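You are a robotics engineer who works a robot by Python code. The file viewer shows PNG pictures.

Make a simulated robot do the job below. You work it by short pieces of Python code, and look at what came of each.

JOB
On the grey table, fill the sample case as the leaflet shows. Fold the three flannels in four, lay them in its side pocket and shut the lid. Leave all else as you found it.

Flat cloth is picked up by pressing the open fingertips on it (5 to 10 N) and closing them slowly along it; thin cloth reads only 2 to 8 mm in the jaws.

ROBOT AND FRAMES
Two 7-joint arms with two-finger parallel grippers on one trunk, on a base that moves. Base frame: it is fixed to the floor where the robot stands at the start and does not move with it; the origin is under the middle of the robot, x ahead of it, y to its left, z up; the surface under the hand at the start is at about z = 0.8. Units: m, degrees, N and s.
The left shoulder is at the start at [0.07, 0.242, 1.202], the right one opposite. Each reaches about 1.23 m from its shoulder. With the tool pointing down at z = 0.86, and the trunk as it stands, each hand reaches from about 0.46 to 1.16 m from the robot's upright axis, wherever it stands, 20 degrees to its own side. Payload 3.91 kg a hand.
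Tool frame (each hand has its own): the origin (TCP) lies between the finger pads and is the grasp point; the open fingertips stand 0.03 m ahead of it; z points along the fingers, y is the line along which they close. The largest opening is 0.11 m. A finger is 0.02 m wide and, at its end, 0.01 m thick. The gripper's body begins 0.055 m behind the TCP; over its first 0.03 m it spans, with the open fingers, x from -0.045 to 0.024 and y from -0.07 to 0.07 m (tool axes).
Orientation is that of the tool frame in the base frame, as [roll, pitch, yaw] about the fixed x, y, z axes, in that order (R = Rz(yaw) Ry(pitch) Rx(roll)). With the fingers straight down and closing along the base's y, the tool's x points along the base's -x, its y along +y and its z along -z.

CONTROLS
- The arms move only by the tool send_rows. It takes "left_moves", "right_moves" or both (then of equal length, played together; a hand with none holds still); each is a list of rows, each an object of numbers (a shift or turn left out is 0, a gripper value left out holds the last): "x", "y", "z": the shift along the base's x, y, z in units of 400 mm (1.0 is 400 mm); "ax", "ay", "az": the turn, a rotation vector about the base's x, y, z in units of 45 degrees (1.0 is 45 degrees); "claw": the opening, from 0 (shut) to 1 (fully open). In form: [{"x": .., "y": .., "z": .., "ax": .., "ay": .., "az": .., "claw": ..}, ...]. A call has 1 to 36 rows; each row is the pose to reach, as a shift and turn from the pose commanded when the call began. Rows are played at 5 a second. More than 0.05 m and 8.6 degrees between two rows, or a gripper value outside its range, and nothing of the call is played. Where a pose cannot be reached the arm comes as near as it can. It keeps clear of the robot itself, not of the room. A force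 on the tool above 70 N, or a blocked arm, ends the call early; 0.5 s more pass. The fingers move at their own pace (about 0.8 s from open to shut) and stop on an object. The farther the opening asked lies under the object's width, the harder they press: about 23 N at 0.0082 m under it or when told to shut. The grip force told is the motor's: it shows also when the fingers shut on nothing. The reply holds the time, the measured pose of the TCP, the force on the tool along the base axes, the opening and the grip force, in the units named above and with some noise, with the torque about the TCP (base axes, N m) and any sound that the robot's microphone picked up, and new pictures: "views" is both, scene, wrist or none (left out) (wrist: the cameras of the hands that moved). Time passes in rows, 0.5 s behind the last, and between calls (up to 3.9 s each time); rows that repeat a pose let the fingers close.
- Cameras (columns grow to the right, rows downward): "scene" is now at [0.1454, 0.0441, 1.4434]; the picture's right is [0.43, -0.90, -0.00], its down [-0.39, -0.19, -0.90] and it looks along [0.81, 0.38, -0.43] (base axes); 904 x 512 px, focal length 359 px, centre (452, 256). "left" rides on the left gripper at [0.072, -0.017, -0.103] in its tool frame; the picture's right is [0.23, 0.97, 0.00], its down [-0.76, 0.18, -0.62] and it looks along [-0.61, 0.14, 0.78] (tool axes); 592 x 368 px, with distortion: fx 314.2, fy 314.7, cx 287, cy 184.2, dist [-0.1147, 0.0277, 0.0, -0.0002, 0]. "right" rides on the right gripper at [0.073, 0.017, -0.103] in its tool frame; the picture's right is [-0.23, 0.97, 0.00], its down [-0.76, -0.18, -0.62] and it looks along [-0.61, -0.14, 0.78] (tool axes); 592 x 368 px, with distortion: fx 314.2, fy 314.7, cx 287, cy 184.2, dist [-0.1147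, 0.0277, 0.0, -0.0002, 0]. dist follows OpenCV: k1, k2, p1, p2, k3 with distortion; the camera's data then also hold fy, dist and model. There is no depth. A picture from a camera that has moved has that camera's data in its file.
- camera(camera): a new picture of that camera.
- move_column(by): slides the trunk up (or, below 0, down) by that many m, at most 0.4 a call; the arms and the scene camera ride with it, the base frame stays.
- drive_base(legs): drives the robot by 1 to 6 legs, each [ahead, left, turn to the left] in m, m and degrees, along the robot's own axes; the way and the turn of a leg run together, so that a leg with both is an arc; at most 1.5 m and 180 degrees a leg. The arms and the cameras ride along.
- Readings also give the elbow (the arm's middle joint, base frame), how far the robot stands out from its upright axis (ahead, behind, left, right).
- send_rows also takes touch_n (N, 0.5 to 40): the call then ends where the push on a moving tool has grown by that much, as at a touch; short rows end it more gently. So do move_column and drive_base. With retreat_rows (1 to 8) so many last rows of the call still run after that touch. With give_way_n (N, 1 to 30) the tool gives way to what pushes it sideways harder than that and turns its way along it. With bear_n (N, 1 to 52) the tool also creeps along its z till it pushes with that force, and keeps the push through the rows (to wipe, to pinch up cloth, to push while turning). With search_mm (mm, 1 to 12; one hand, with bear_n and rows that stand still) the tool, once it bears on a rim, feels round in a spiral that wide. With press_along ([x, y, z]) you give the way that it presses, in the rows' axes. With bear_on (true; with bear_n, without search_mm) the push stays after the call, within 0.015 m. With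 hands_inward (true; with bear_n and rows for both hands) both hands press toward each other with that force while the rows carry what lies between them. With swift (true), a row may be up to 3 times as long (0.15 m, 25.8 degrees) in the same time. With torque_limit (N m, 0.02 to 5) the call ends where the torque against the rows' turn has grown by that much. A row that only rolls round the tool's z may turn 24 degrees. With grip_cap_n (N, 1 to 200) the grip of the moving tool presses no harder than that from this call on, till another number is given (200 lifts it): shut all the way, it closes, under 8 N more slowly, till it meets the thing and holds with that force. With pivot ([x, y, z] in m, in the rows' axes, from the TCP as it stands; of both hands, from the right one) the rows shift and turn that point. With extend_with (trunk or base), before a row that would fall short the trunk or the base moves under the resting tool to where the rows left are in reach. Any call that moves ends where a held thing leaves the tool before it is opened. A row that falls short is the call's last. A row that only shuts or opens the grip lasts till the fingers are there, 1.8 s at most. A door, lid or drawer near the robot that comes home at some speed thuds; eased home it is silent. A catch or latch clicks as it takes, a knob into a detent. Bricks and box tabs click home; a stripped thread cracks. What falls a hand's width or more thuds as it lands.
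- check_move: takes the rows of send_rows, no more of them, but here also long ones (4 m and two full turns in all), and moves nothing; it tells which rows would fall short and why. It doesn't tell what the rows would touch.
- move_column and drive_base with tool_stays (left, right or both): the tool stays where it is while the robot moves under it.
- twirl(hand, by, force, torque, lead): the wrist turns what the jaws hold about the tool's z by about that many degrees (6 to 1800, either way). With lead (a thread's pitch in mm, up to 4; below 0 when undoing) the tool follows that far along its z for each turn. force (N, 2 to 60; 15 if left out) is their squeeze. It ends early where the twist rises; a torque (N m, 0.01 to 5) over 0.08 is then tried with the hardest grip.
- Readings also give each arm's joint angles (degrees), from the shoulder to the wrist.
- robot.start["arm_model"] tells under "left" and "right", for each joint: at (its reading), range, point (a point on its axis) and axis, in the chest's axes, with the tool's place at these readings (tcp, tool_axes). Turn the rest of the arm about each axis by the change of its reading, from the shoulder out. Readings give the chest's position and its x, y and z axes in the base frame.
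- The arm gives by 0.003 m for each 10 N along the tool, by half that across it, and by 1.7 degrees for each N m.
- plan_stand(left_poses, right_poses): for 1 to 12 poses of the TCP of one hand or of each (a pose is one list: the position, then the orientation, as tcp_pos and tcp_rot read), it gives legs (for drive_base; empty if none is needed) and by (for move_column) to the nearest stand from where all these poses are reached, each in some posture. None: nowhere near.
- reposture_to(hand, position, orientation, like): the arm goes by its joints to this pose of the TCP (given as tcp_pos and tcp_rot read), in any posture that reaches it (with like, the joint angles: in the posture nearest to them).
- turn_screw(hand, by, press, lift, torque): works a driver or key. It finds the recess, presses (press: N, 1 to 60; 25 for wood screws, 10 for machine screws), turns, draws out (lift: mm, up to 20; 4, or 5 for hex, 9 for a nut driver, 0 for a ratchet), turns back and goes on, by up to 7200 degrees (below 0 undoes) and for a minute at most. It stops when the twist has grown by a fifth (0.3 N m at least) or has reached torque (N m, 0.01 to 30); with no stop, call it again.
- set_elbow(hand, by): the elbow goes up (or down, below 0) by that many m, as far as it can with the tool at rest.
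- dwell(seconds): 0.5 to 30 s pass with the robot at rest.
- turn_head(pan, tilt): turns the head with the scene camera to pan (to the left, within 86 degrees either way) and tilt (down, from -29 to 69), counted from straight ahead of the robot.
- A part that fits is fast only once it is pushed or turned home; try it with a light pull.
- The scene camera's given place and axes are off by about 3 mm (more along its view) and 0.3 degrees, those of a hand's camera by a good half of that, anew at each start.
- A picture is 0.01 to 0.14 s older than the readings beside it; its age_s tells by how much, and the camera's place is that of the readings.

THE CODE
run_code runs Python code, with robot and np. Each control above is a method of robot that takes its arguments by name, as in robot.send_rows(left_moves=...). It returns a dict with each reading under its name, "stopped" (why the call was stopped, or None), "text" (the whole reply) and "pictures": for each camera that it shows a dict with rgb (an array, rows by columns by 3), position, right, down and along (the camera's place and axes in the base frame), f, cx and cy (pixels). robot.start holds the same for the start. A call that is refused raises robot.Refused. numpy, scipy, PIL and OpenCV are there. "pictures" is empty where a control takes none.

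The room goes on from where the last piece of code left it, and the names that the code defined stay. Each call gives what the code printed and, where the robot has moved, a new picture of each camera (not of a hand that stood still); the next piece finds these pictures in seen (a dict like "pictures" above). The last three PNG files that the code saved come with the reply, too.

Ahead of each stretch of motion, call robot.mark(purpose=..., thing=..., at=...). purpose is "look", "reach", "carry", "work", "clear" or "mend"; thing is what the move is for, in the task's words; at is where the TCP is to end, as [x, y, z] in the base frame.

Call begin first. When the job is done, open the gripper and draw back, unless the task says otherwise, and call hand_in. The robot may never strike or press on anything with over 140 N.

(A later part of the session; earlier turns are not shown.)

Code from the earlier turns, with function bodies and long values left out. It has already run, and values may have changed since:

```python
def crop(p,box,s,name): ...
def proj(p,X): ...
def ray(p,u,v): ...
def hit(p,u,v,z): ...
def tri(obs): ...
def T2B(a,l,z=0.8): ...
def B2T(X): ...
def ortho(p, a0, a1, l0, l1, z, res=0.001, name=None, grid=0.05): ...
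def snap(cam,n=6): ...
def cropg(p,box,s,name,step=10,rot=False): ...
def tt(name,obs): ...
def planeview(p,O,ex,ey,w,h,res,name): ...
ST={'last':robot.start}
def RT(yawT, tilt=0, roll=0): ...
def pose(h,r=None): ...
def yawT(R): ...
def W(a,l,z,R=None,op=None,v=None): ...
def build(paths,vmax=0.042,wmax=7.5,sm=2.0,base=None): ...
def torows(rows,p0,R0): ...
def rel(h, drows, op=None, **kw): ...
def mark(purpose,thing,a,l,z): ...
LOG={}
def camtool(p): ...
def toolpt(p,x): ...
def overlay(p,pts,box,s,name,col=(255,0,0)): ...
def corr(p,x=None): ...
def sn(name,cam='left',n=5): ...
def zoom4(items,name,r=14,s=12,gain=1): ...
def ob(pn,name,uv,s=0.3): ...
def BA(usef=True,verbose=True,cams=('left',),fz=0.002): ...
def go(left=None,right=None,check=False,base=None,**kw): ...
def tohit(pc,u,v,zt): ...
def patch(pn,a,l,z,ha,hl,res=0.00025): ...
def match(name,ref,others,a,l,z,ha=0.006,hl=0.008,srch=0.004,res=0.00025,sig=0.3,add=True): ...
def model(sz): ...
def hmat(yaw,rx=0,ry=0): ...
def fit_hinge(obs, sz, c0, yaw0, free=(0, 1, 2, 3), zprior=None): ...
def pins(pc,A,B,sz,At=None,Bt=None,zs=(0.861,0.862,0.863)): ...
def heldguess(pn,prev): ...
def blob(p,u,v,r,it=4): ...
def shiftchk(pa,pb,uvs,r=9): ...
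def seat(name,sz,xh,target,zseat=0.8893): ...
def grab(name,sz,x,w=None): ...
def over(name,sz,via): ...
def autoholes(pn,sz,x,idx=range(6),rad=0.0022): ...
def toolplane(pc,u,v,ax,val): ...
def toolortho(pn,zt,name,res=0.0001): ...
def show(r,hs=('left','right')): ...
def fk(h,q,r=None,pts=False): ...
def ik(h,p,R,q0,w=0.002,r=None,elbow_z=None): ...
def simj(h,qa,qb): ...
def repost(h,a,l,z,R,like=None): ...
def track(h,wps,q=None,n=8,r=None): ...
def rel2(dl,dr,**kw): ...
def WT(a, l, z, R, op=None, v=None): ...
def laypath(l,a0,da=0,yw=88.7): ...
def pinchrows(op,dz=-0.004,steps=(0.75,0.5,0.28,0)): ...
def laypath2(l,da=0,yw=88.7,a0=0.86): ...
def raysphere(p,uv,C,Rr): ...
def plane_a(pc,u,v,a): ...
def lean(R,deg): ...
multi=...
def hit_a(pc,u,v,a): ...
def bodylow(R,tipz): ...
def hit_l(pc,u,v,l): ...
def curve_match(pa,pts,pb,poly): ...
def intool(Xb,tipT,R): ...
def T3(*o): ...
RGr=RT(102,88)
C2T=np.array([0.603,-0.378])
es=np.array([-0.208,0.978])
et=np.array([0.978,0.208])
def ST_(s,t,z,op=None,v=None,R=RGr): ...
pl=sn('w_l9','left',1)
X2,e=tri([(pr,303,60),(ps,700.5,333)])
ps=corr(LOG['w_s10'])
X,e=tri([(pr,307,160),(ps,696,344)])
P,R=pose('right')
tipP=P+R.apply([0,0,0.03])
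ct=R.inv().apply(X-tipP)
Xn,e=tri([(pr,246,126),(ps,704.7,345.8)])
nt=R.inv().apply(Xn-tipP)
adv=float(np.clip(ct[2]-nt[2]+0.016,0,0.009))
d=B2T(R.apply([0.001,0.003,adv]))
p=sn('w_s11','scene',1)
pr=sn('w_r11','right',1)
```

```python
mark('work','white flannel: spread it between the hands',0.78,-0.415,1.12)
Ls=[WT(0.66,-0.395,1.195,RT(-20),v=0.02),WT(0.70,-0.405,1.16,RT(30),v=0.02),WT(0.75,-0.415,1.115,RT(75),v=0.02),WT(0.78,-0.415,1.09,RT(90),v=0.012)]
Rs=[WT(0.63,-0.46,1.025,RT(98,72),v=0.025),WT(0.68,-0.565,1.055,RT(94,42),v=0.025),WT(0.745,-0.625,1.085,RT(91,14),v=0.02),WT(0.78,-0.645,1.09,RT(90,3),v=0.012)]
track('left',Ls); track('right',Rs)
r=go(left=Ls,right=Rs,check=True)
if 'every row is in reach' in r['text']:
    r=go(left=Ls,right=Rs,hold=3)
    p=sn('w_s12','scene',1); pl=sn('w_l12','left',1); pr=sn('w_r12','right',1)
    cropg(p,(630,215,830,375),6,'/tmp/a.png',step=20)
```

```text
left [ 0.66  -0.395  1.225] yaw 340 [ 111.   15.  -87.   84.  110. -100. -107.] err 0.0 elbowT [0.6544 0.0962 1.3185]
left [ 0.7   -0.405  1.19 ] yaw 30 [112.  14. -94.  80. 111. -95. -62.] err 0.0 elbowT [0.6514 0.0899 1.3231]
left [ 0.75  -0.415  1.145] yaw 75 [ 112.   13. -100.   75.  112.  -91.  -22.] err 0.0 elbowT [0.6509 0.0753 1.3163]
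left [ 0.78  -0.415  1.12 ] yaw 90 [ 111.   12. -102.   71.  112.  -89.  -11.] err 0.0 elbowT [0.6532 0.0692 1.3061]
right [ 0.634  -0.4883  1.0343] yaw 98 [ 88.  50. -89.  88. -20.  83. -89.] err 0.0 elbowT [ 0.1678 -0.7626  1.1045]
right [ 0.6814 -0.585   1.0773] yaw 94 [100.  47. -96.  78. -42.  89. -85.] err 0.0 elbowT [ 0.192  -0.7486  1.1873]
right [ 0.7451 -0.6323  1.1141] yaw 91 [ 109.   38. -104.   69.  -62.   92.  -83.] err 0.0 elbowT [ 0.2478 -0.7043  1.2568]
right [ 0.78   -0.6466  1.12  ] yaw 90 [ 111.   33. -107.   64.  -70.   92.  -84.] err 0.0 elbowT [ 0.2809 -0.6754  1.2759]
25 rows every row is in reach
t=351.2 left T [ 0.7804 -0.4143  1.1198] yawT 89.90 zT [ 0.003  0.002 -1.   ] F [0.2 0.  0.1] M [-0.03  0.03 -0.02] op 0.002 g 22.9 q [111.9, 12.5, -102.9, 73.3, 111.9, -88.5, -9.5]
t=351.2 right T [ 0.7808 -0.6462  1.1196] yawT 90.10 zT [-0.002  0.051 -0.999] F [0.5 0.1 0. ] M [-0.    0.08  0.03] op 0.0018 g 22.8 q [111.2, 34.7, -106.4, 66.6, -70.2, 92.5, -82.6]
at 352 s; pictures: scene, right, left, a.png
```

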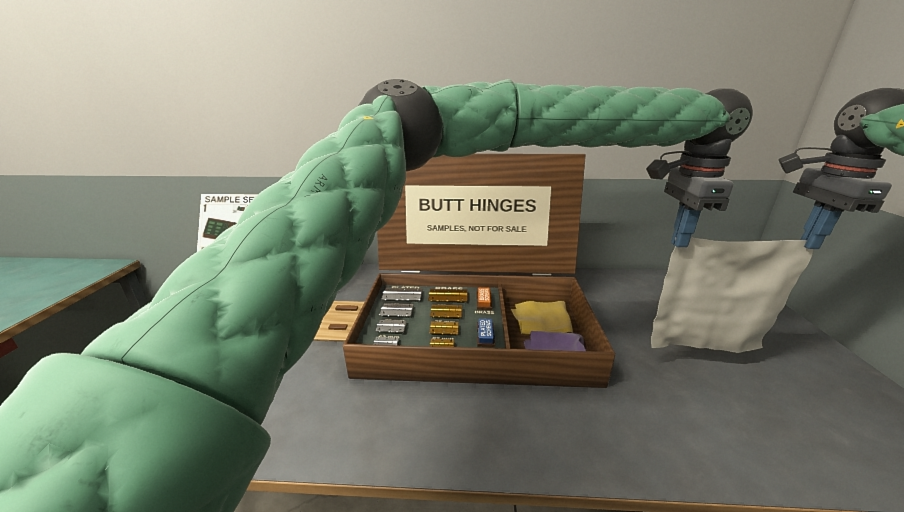

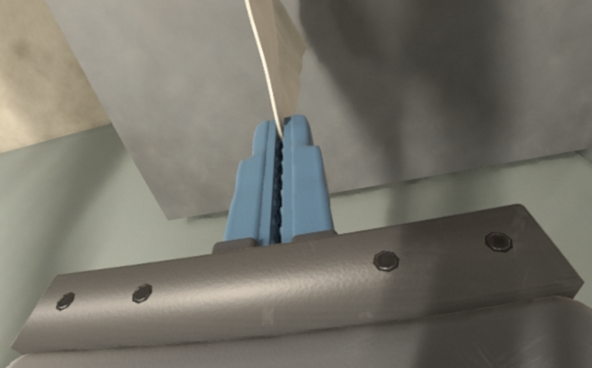

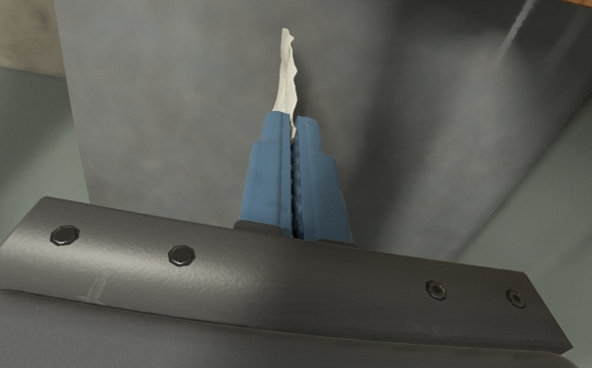

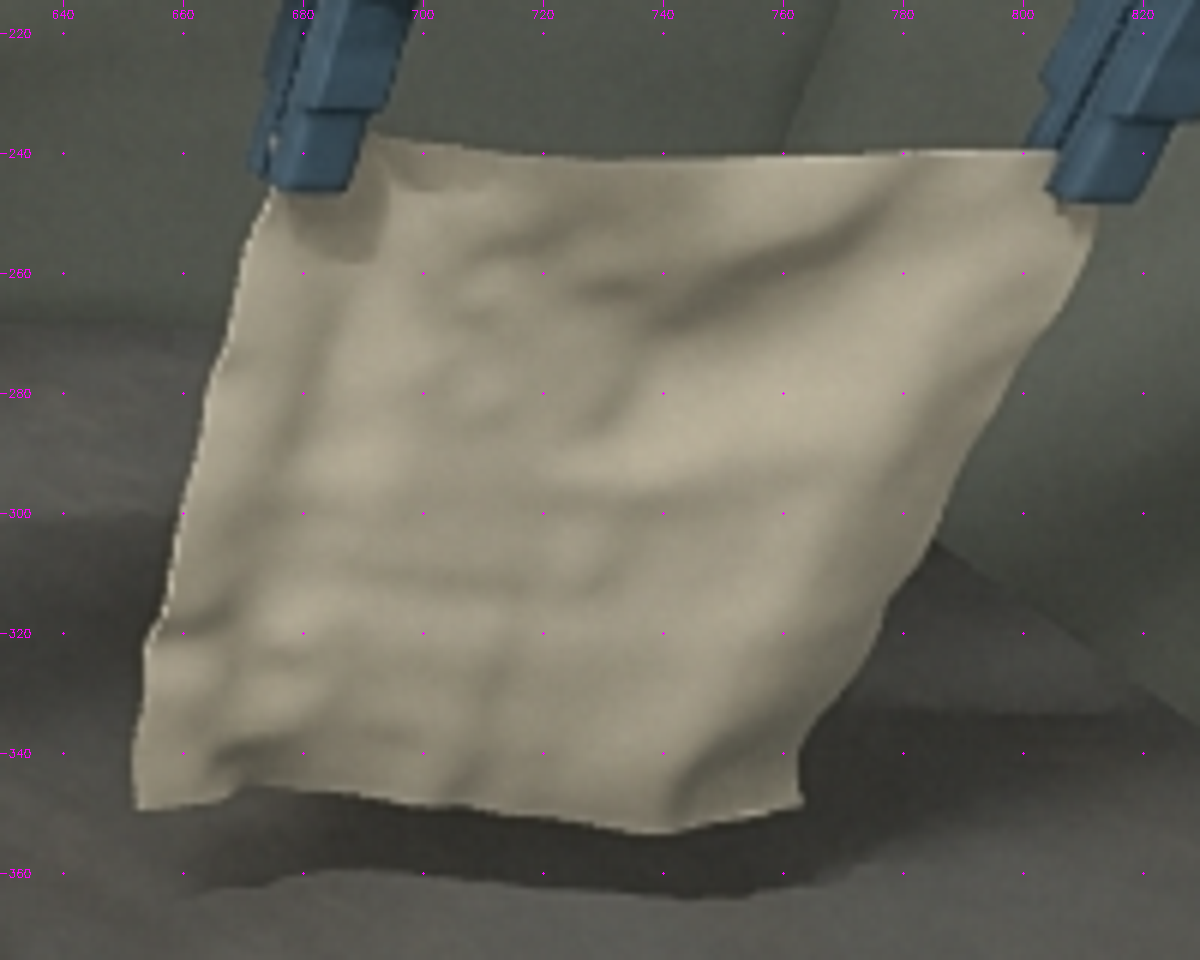

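```python
RL=RT(90); RR=RT(90,3); lL,lR=-0.423,-0.657
mark('work','white flannel: drape it on the table for the first fold',0.605,lL,0.95)
path=[(0.765,1.062,0.016),(0.705,1.008,0.024),(0.637,0.95,0.024),(0.605,0.922,0.016)]
Lw=[WT(a,lL,z,RL,v=v) for a,z,v in path]; Rw=[WT(a,lR,z,RR,v=v) for a,z,v in path]
r=go(left=Lw,right=Rw,check=True)
if 'every row is in reach' in r['text']:
    r=go(left=Lw,right=Rw)
    p=sn('w_dr','scene',2); pl=sn('w_drl','left',2); pr=sn('w_drr','right',2)
    cropg(p,(630,260,904,450),5,'/tmp/a.png',step=20)
    multi((p,pl,pr),0.55,0.82,-0.75,-0.33,0.802,0.0006,'/tmp/b.png')
```

```text
14 rows every row is in reach
t=355.0 left T [ 0.605  -0.4234  0.952 ] yawT 89.90 zT [-0.003  0.003 -1.   ] F [ 0.2 -0.2  0. ] M [ 0.02  0.03 -0.03] op 0.002 g 23.6 q [106.7, 11.5, -107.1, 95.6, 105.1, -75.1, 12.1]
t=355.0 right T [ 0.6045 -0.6588  0.9521] yawT 90.00 zT [-0.002  0.051 -0.999] F [0.8 0.  0.3] M [0.01 0.12 0.04] op 0.0018 g 23.3 q [108.1, 55.1, -112.0, 96.9, -78.3, 80.8, -73.7]
at 355 s; pictures: scene, right, left, a.png, b.png
```

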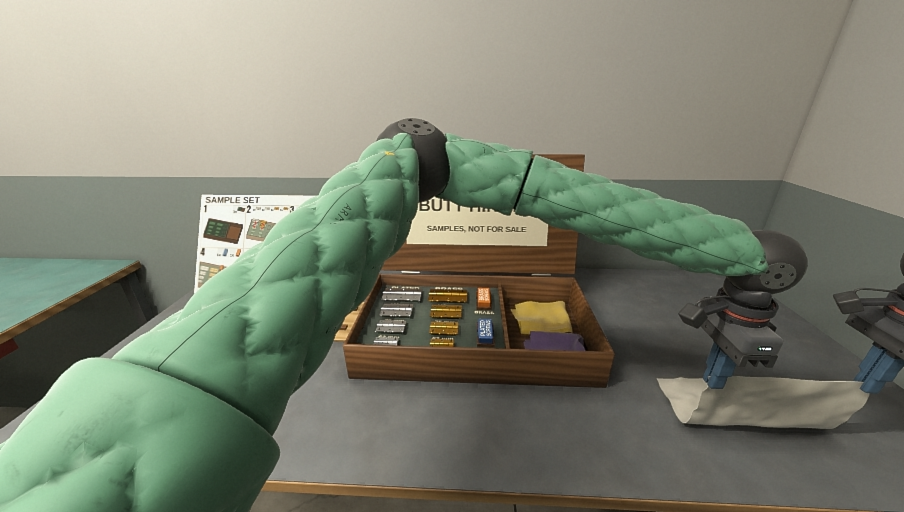

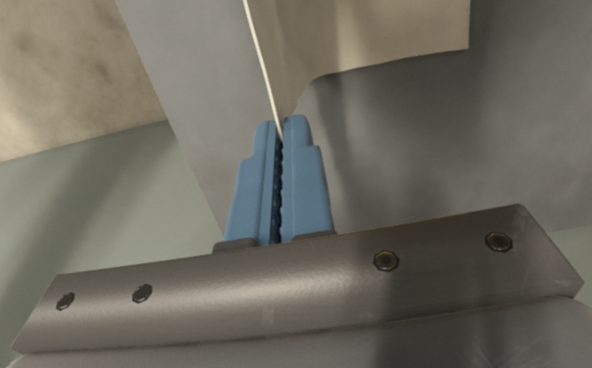

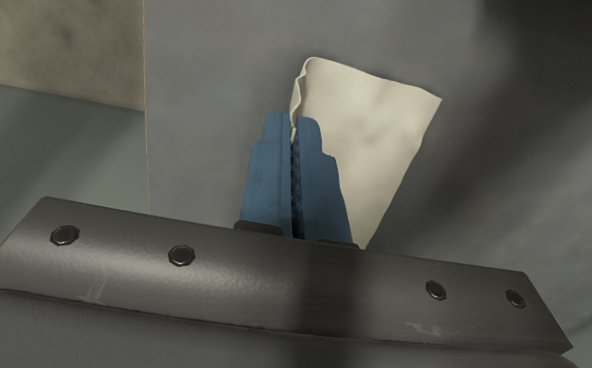

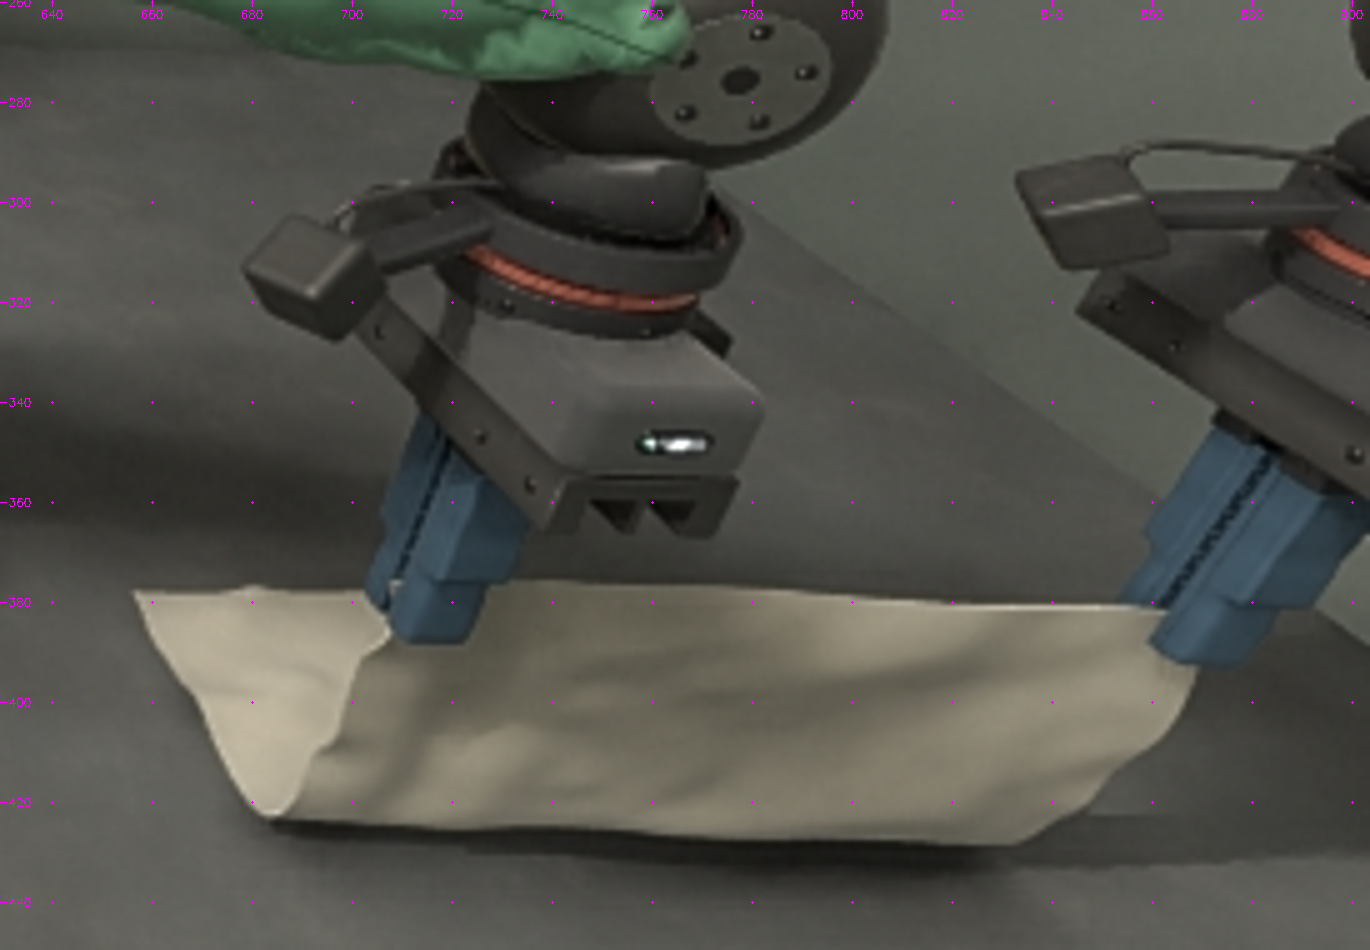

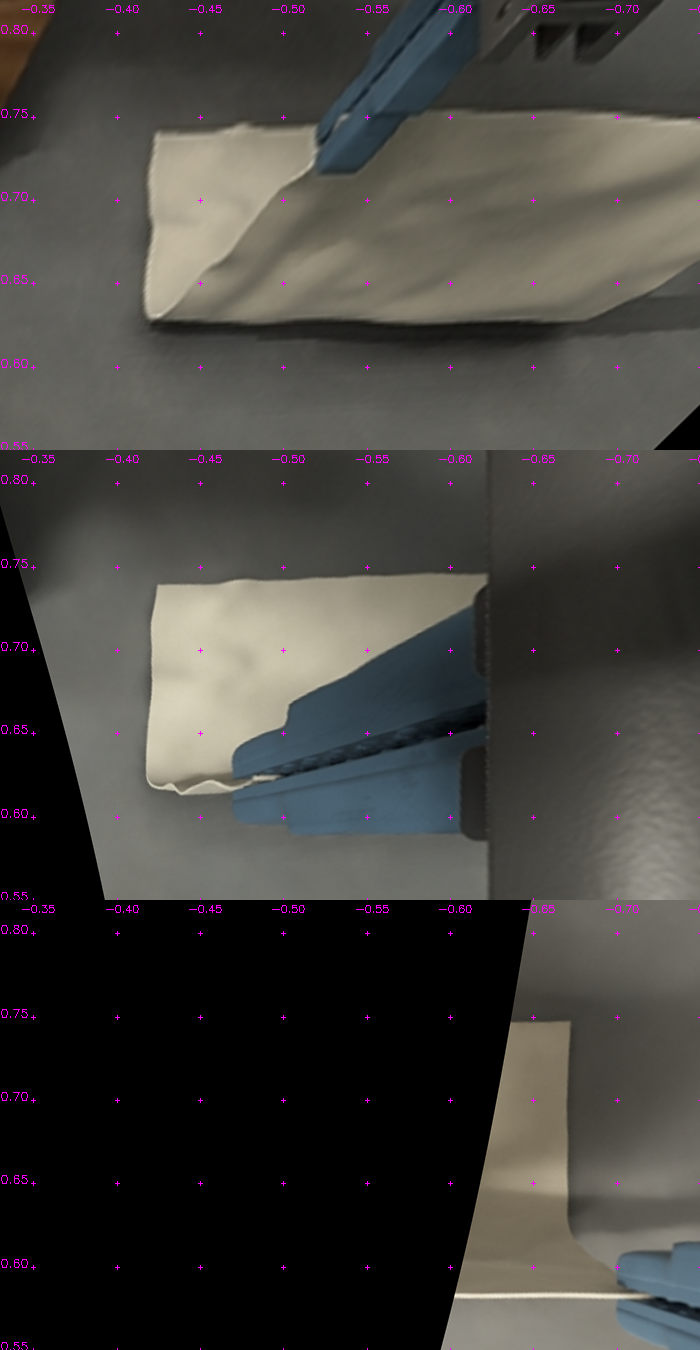

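```python
lL,lR=-0.431,-0.664
mark('work','white flannel: fold the held edge onto the free edge',0.735,lL,0.843)
path=[(0.655,0.905,9,0.02),(0.698,0.868,19,0.018),(0.715,0.835,27,0.012),(0.720,0.817,30,0.008)]
Lw=[WT(a,lL,z,lean(RL,t),v=v) for a,z,t,v in path]; Rw=[WT(a+0.008,lR,z+0.001,lean(RR,t),v=v) for a,z,t,v in path]
r=go(left=Lw,right=Rw,check=True)
if 'every row is in reach' in r['text']:
    r=go(left=Lw,right=Rw)
    p=sn('w_f','scene',2); pl=sn('w_fl','left',2); pr=sn('w_fr','right',2)
    cropg(p,(630,300,904,470),5,'/tmp/a.png',step=20)
    multi((p,pl,pr),0.55,0.80,-0.75,-0.33,0.803,0.0006,'/tmp/b.png')
```

```text
15 rows every row is in reach
t=358.7 left T [ 0.7344 -0.4307  0.8429] yawT 89.90 zT [-0.498  0.001 -0.867] F [-0.1  0.1 -0.3] M [-0.04 -0.01  0.03] op 0.002 g 23.5 q [89.1, 10.3, -101.6, 66.0, 122.7, -85.9, -16.2]
t=358.7 right T [ 0.743  -0.6651  0.844 ] yawT 88.50 zT [-0.5    0.052 -0.864] F [0.6 0.1 0.9] M [-0.01  0.    0.02] op 0.0018 g 23.1 q [95.0, 27.4, -116.5, 54.9, -68.5, 102.5, -88.0]
at 359 s; pictures: scene, right, left, a.png, b.png
```

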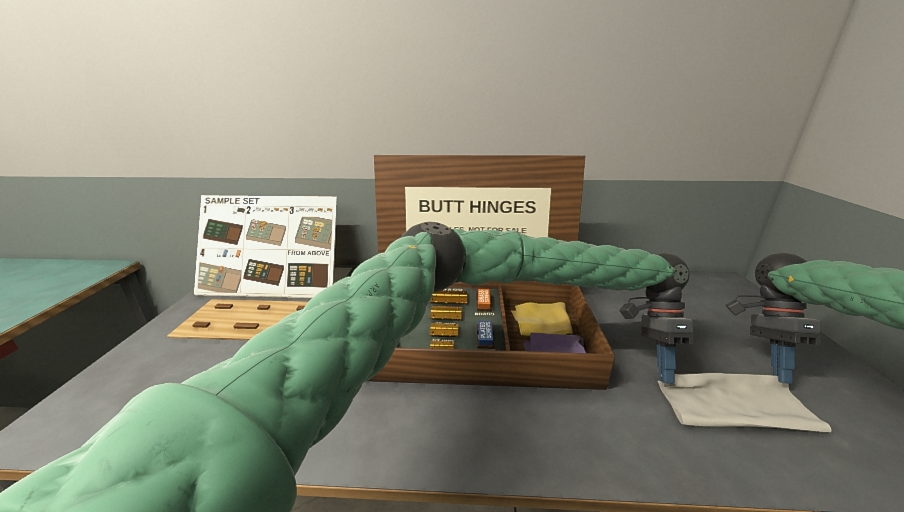

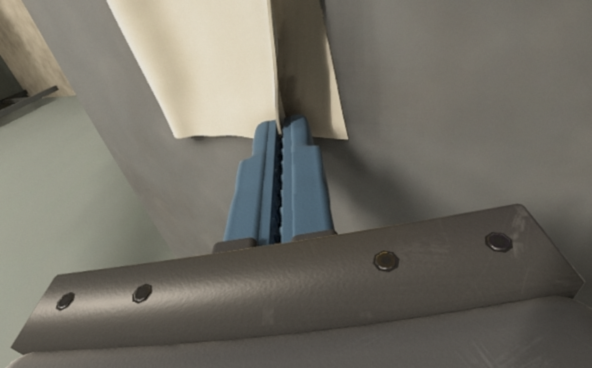

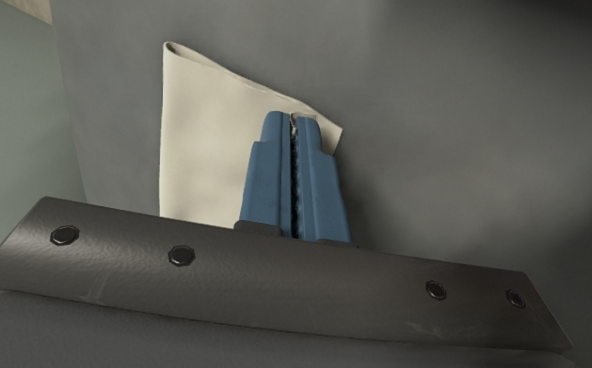

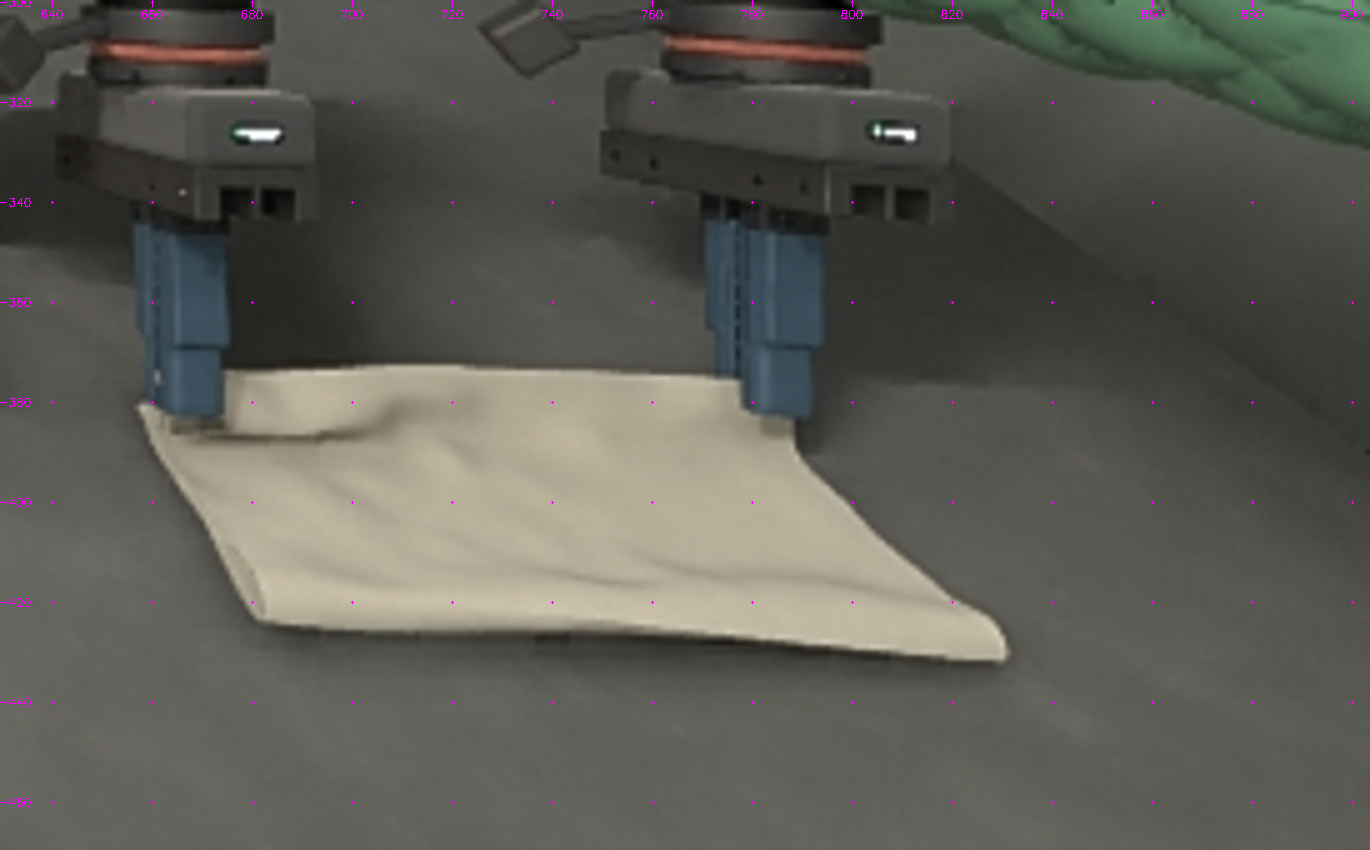

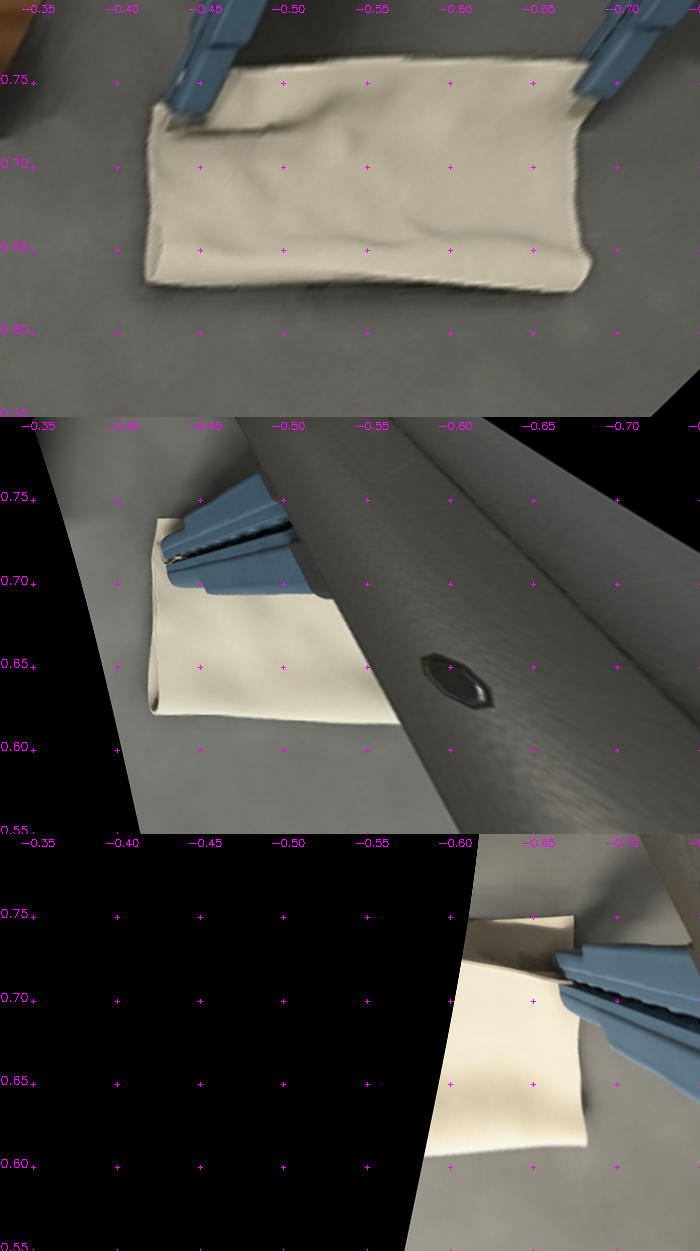

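```python
mark('clear','white flannel: let go of the edge',0.765,lL,0.86)
r=rel2([(0.002,0,0,0.016),(0.006,0,0.001,0.02),(0.012,0,0.002,0.02)],[(0.002,0,0,0.016),(0.006,0,0.001,0.02),(0.012,0,0.002,0.02)])
mark('reach','white flannel: the middle of the folded piece',0.683,-0.545,0.93)
Lw=[WT(0.755,lL,0.828,lean(RL,28),0.02,v=0.016),WT(0.775,-0.435,0.875,lean(RT(100),20),0.02,v=0.025),W(0.735,-0.47,0.96,lean(RT(145),8),0.05,v=0.035),W(0.683,-0.542,0.945,RT(181),0.06,v=0.03)]
Rw=[WT(0.763,lR,0.829,lean(RR,27),0.02,v=0.016),WT(0.775,-0.68,0.90,lean(RT(90,3),16),0.02,v=0.025),W(0.66,-0.725,1.03,lean(RT(90,2),4),0.04,v=0.04),W(0.53,-0.72,1.05,RT(90),0.06,v=0.04)]
r=go(left=Lw,right=Rw,check=True)
if 'every row is in reach' in r['text']:
    r=go(left=Lw,right=Rw)
    p=sn('w_h','scene',3); pl=sn('w_hl','left',3)
    cropg(p,(630,300,904,470),5,'/tmp/a.png',step=20)
    multi((p,pl),0.55,0.80,-0.75,-0.33,0.803,0.0005,'/tmp/b.png')
```

```text
t=359.7 left T [ 0.7469 -0.4311  0.8454] yawT 90.00 zT [-0.498  0.002 -0.867] F [ 0.4 -0.2 -0.2] M [0.01 0.07 0.  ] op 0.02 g 0.1 q [89.0, 9.9, -101.3, 63.9, 122.7, -87.1, -17.4]
t=359.7 right T [ 0.7551 -0.6649  0.8455] yawT 88.50 zT [-0.5    0.055 -0.864] F [ 0.6 -0.   0.7] M [0.01 0.04 0.  ] op 0.0198 g 0.0 q [94.5, 25.8, -116.2, 51.8, -68.4, 103.2, -89.3]
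18 rows every row is in reach
t=363.7 left T [ 0.683  -0.5413  0.9448] yawT 180.90 zT [-0.005 -0.002 -1.   ] F [0.9 0.1 0. ] M [-0.02  0.12  0.01] op 0.058 g 0.1 q [108.1, -2.5, -116.4, 70.2, 117.3, -71.7, 87.6]
t=363.7 right T [ 0.5298 -0.7198  1.0498] yawT 90.10 zT [-0.002 -0.005 -1.   ] F [ 0.8 -0.2 -0.1] M [0.02 0.11 0.01] op 0.0587 g 0.1 q [116.1, 63.3, -111.0, 100.2, -79.1, 90.4, -77.8]
at 364 s; pictures: scene, right, left, a.png, b.png
```

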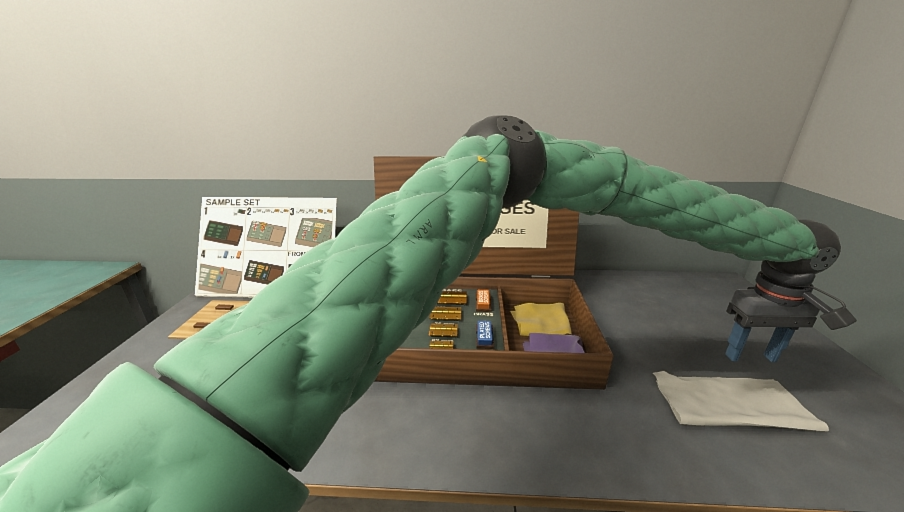

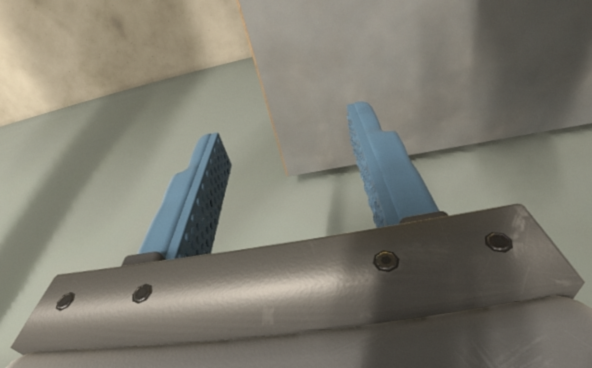

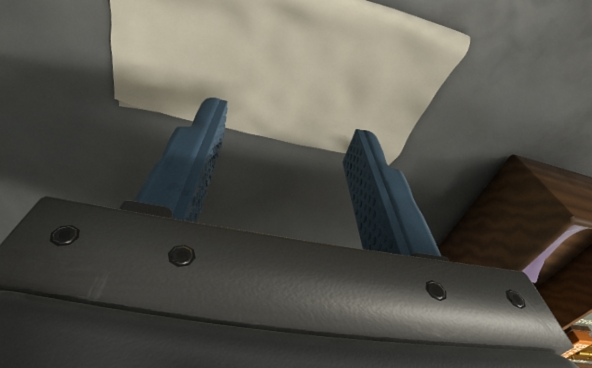

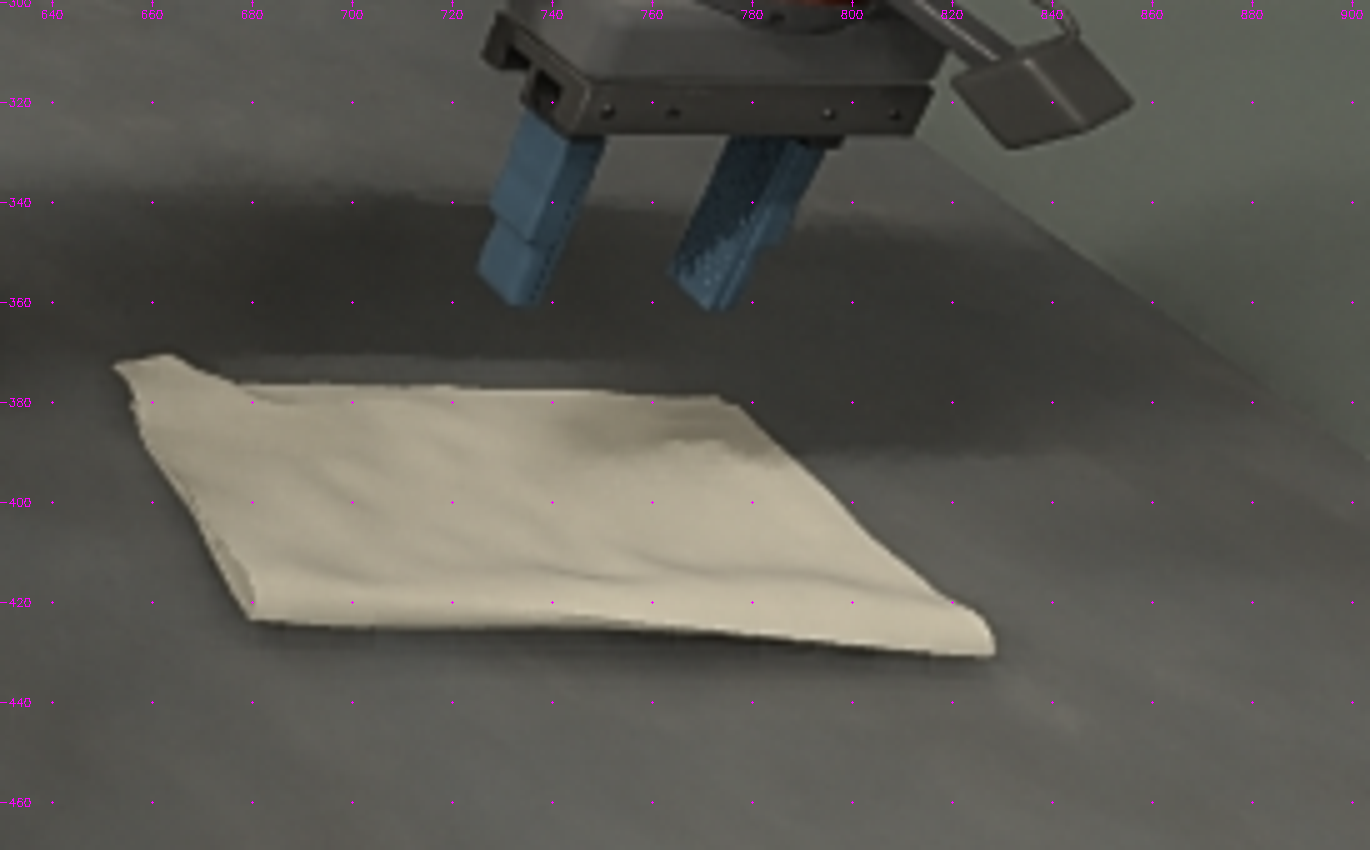

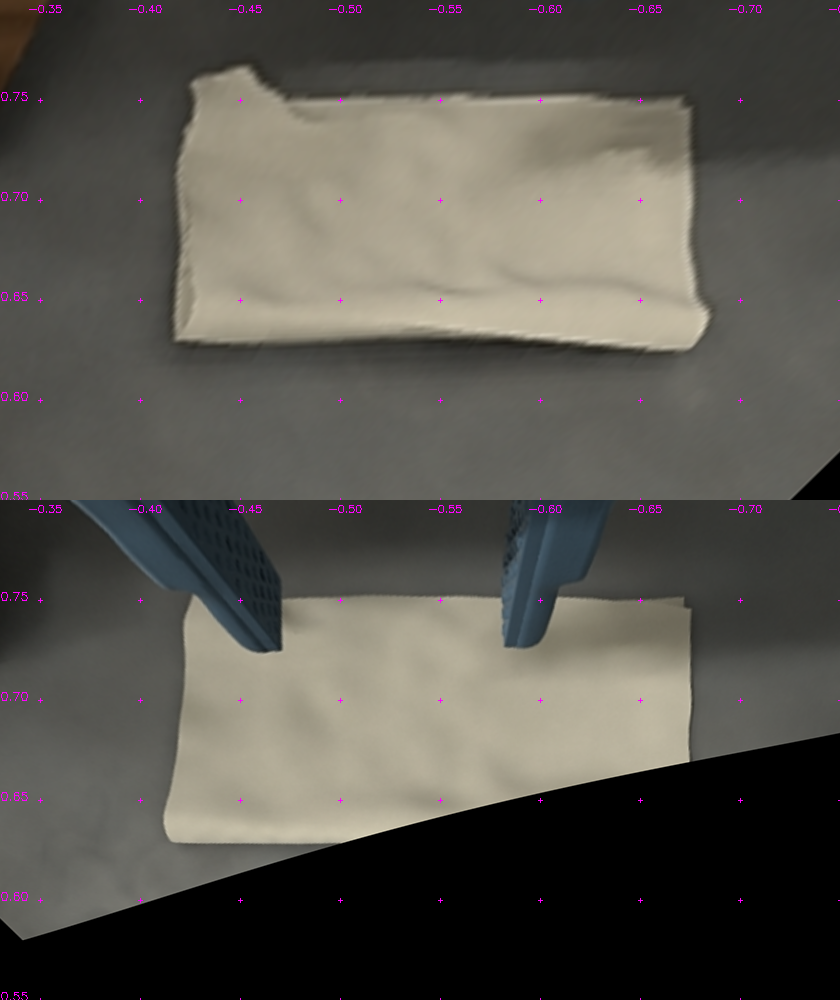

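```python
mark('reach','white flannel: pinch the middle',0.689,-0.547,0.835)
r=go(left=[W(0.689,-0.547,0.87,RT(180),0.06,v=0.035),W(0.689,-0.547,0.839,RT(180),0.06,v=0.012)])
r=rel2(pinchrows(0.06,-0.004),None,bear_n=9)
mark('work','white flannel: lift it by the middle so that it folds in four',0.689,-0.547,1.0)
if 0.002<ST['last']['left_opening']<0.012:
    r=go(left=[W(0.689,-0.547,0.87,RT(180),v=0.015),W(0.689,-0.547,1.0,RT(180),v=0.022)],hold=1)
p=sn('w_q','scene',2); pl=sn('w_ql','left',2)
cropg(p,(660,240,880,450),5,'/tmp/a.png',step=20)
```

```text
t=365.5 left T [ 0.6886 -0.5469  0.8389] yawT 179.90 zT [ 0.     0.003 -1.   ] F [0.6 0.1 0.2] M [-0.02  0.07  0.01] op 0.058 g 0.0 q [101.7, -4.7, -120.1, 67.3, 114.0, -66.8, 86.4]
t=369.3 left T [ 0.6886 -0.5473  0.8318] yawT 180.00 zT [ 0.    -0.002 -1.   ] F [-1.4  0.6  8.9] M [0.03 0.13 0.02] op 0.003 g 19.9 q [100.9, -4.7, -119.9, 66.9, 113.3, -66.6, 86.5]
t=371.9 left T [ 0.6893 -0.5468  0.9958] yawT 180.00 zT [ 0.002  0.    -1.   ] F [ 0.7  0.  -0.3] M [-0.02  0.08  0.01] op 0.003 g 19.5 q [110.2, -2.6, -114.3, 68.2, 118.5, -75.3, 85.3]
at 372 s; pictures: scene, left, a.png
```

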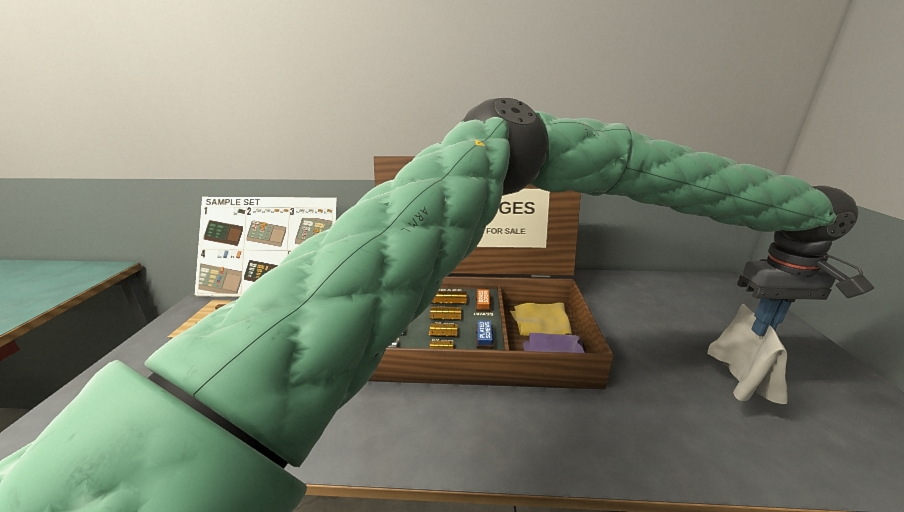

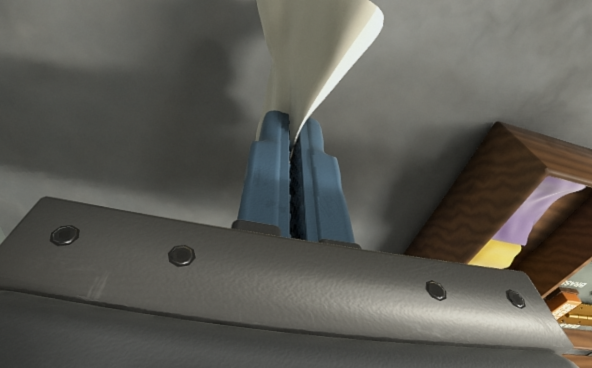

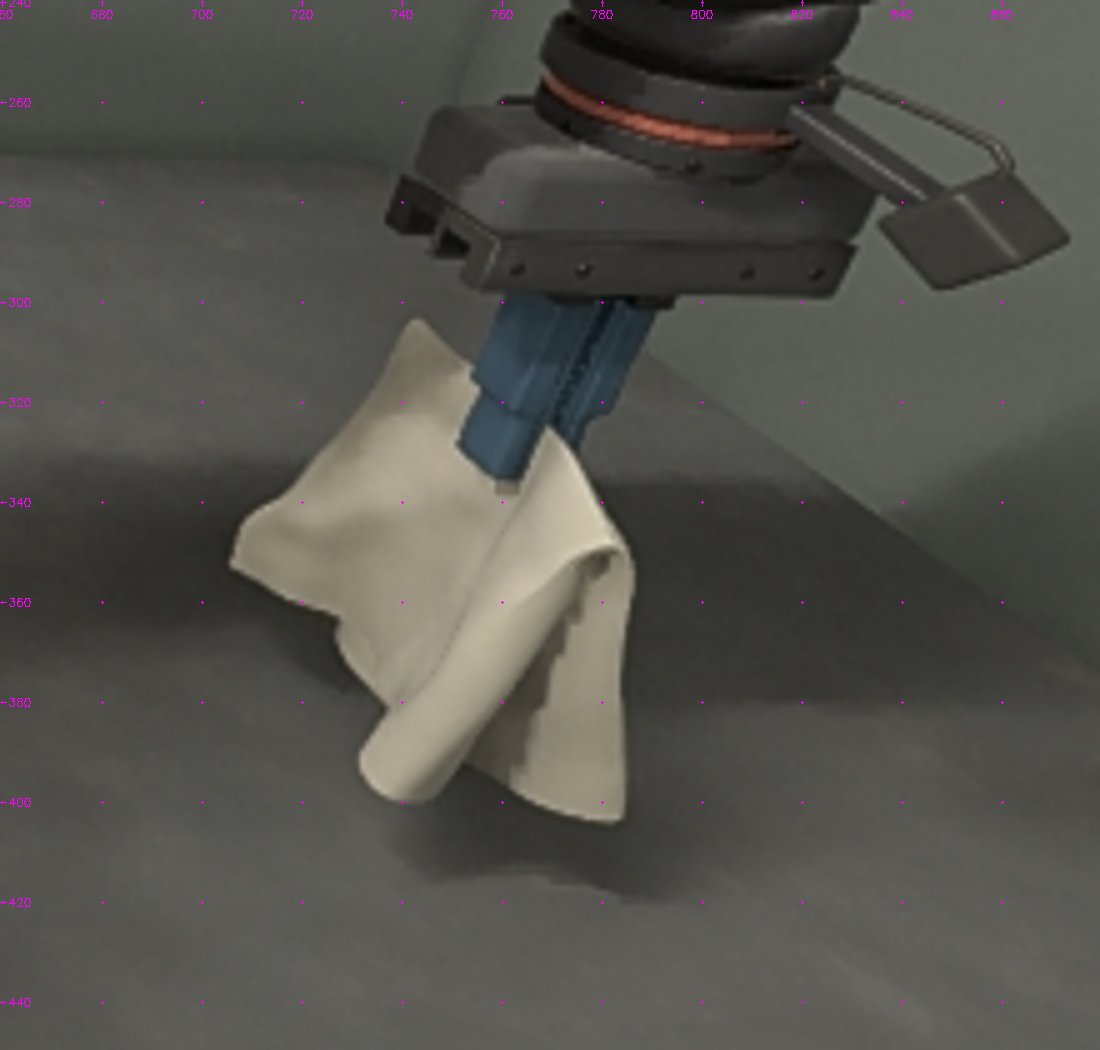

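```python
aP=0.925; yw=179.7
mark('carry','white flannel into the side pocket',aP,-0.15,0.873)
Lw=[WT(0.735,-0.48,1.025,RT(yw),v=0.03),WT(0.85,-0.335,1.035,RT(yw),v=0.033),WT(aP-0.005,-0.255,1.015,RT(yw),v=0.022),WT(aP,-0.247,0.975,RT(yw),v=0.014)]
Lw2=[WT(aP,-0.249,0.94,RT(yw,0,2),v=0.016),WT(aP,-0.24,0.917,RT(yw,0,4),v=0.016),WT(aP,-0.205,0.892,RT(yw,0,9),v=0.018),WT(aP,-0.167,0.856,RT(yw,0,12),v=0.016),WT(aP,-0.152,0.844,RT(yw,0,12),v=0.008)]
r=go(left=Lw+Lw2,check=True)
if 'every row is in reach' in r['text']:
    r=go(left=Lw,hold=2)
p=sn('w_c','scene',2); pl=sn('w_cl','left',2)
cropg(p,(460,220,660,400),6,'/tmp/a.png',step=20)
```

```text
31 rows every row is in reach
t=376.6 left T [ 0.9248 -0.2473  1.0048] yawT 180.00 zT [ 0.002 -0.002 -1.   ] F [ 0.5 -0.1 -0.3] M [0.   0.06 0.01] op 0.003 g 19.0 q [111.2, 24.0, -118.6, 73.7, 114.2, -77.1, 64.7]
at 377 s; pictures: scene, left, a.png
```

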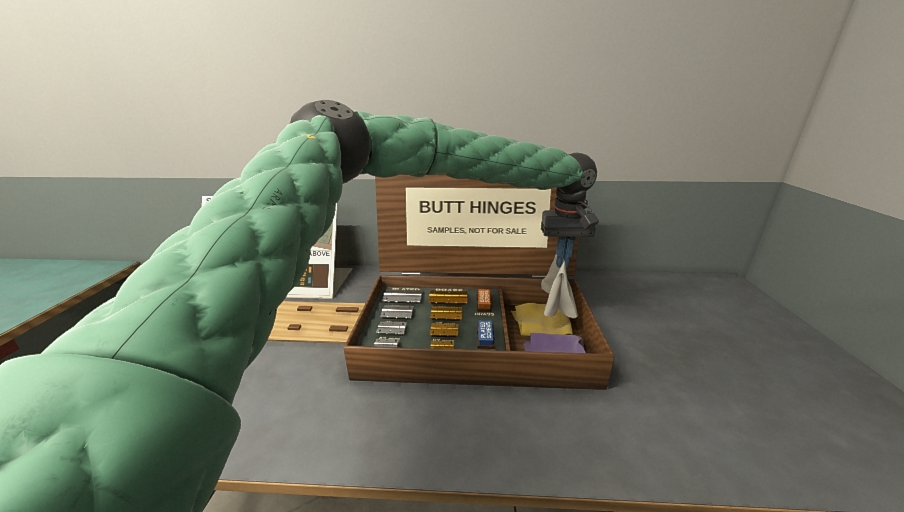

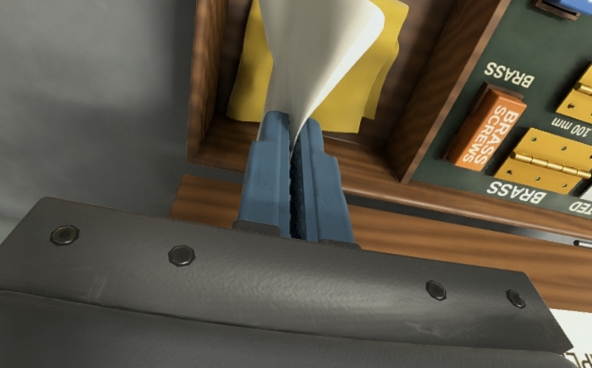

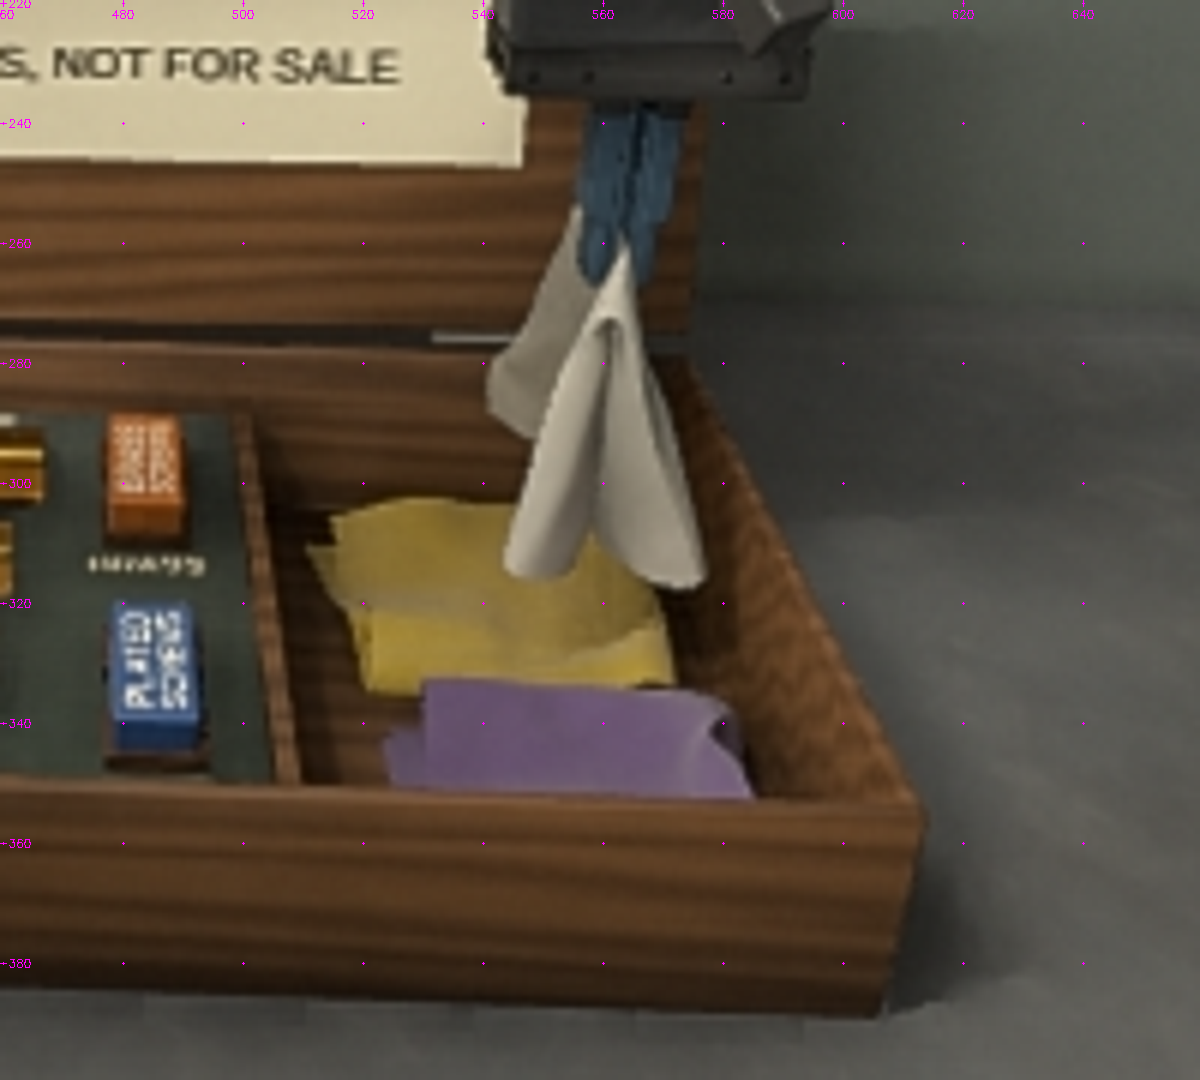

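```python
Lw2=[WT(aP,-0.275,0.958,RT(yw,0,5),v=0.014),WT(aP,-0.283,0.936,RT(yw,0,8),v=0.012),WT(aP,-0.252,0.92,RT(yw,0,10),v=0.015),WT(aP,-0.21,0.899,RT(yw,0,12),v=0.018),WT(aP,-0.168,0.86,RT(yw,0,12),v=0.016),WT(aP,-0.150,0.845,RT(yw,0,12),v=0.008)]
r=go(left=Lw2)
p=sn('w_d','scene',2); pl=sn('w_dl','left',2)
cropg(p,(460,220,660,400),6,'/tmp/a.png',step=20)
cropg(pl,(40,0,440,240),3,'/tmp/b.png',step=0)
```

```text
t=380.5 left T [ 0.9254 -0.1431  0.8743] yawT 179.70 zT [-0.004 -0.206 -0.979] F [ 0.6 -0.1 -0.5] M [0.   0.06 0.  ] op 0.003 g 19.7 q [104.2, 38.1, -119.1, 85.1, 109.3, -60.2, 61.7]
at 381 s; pictures: scene, left, a.png, b.png
```

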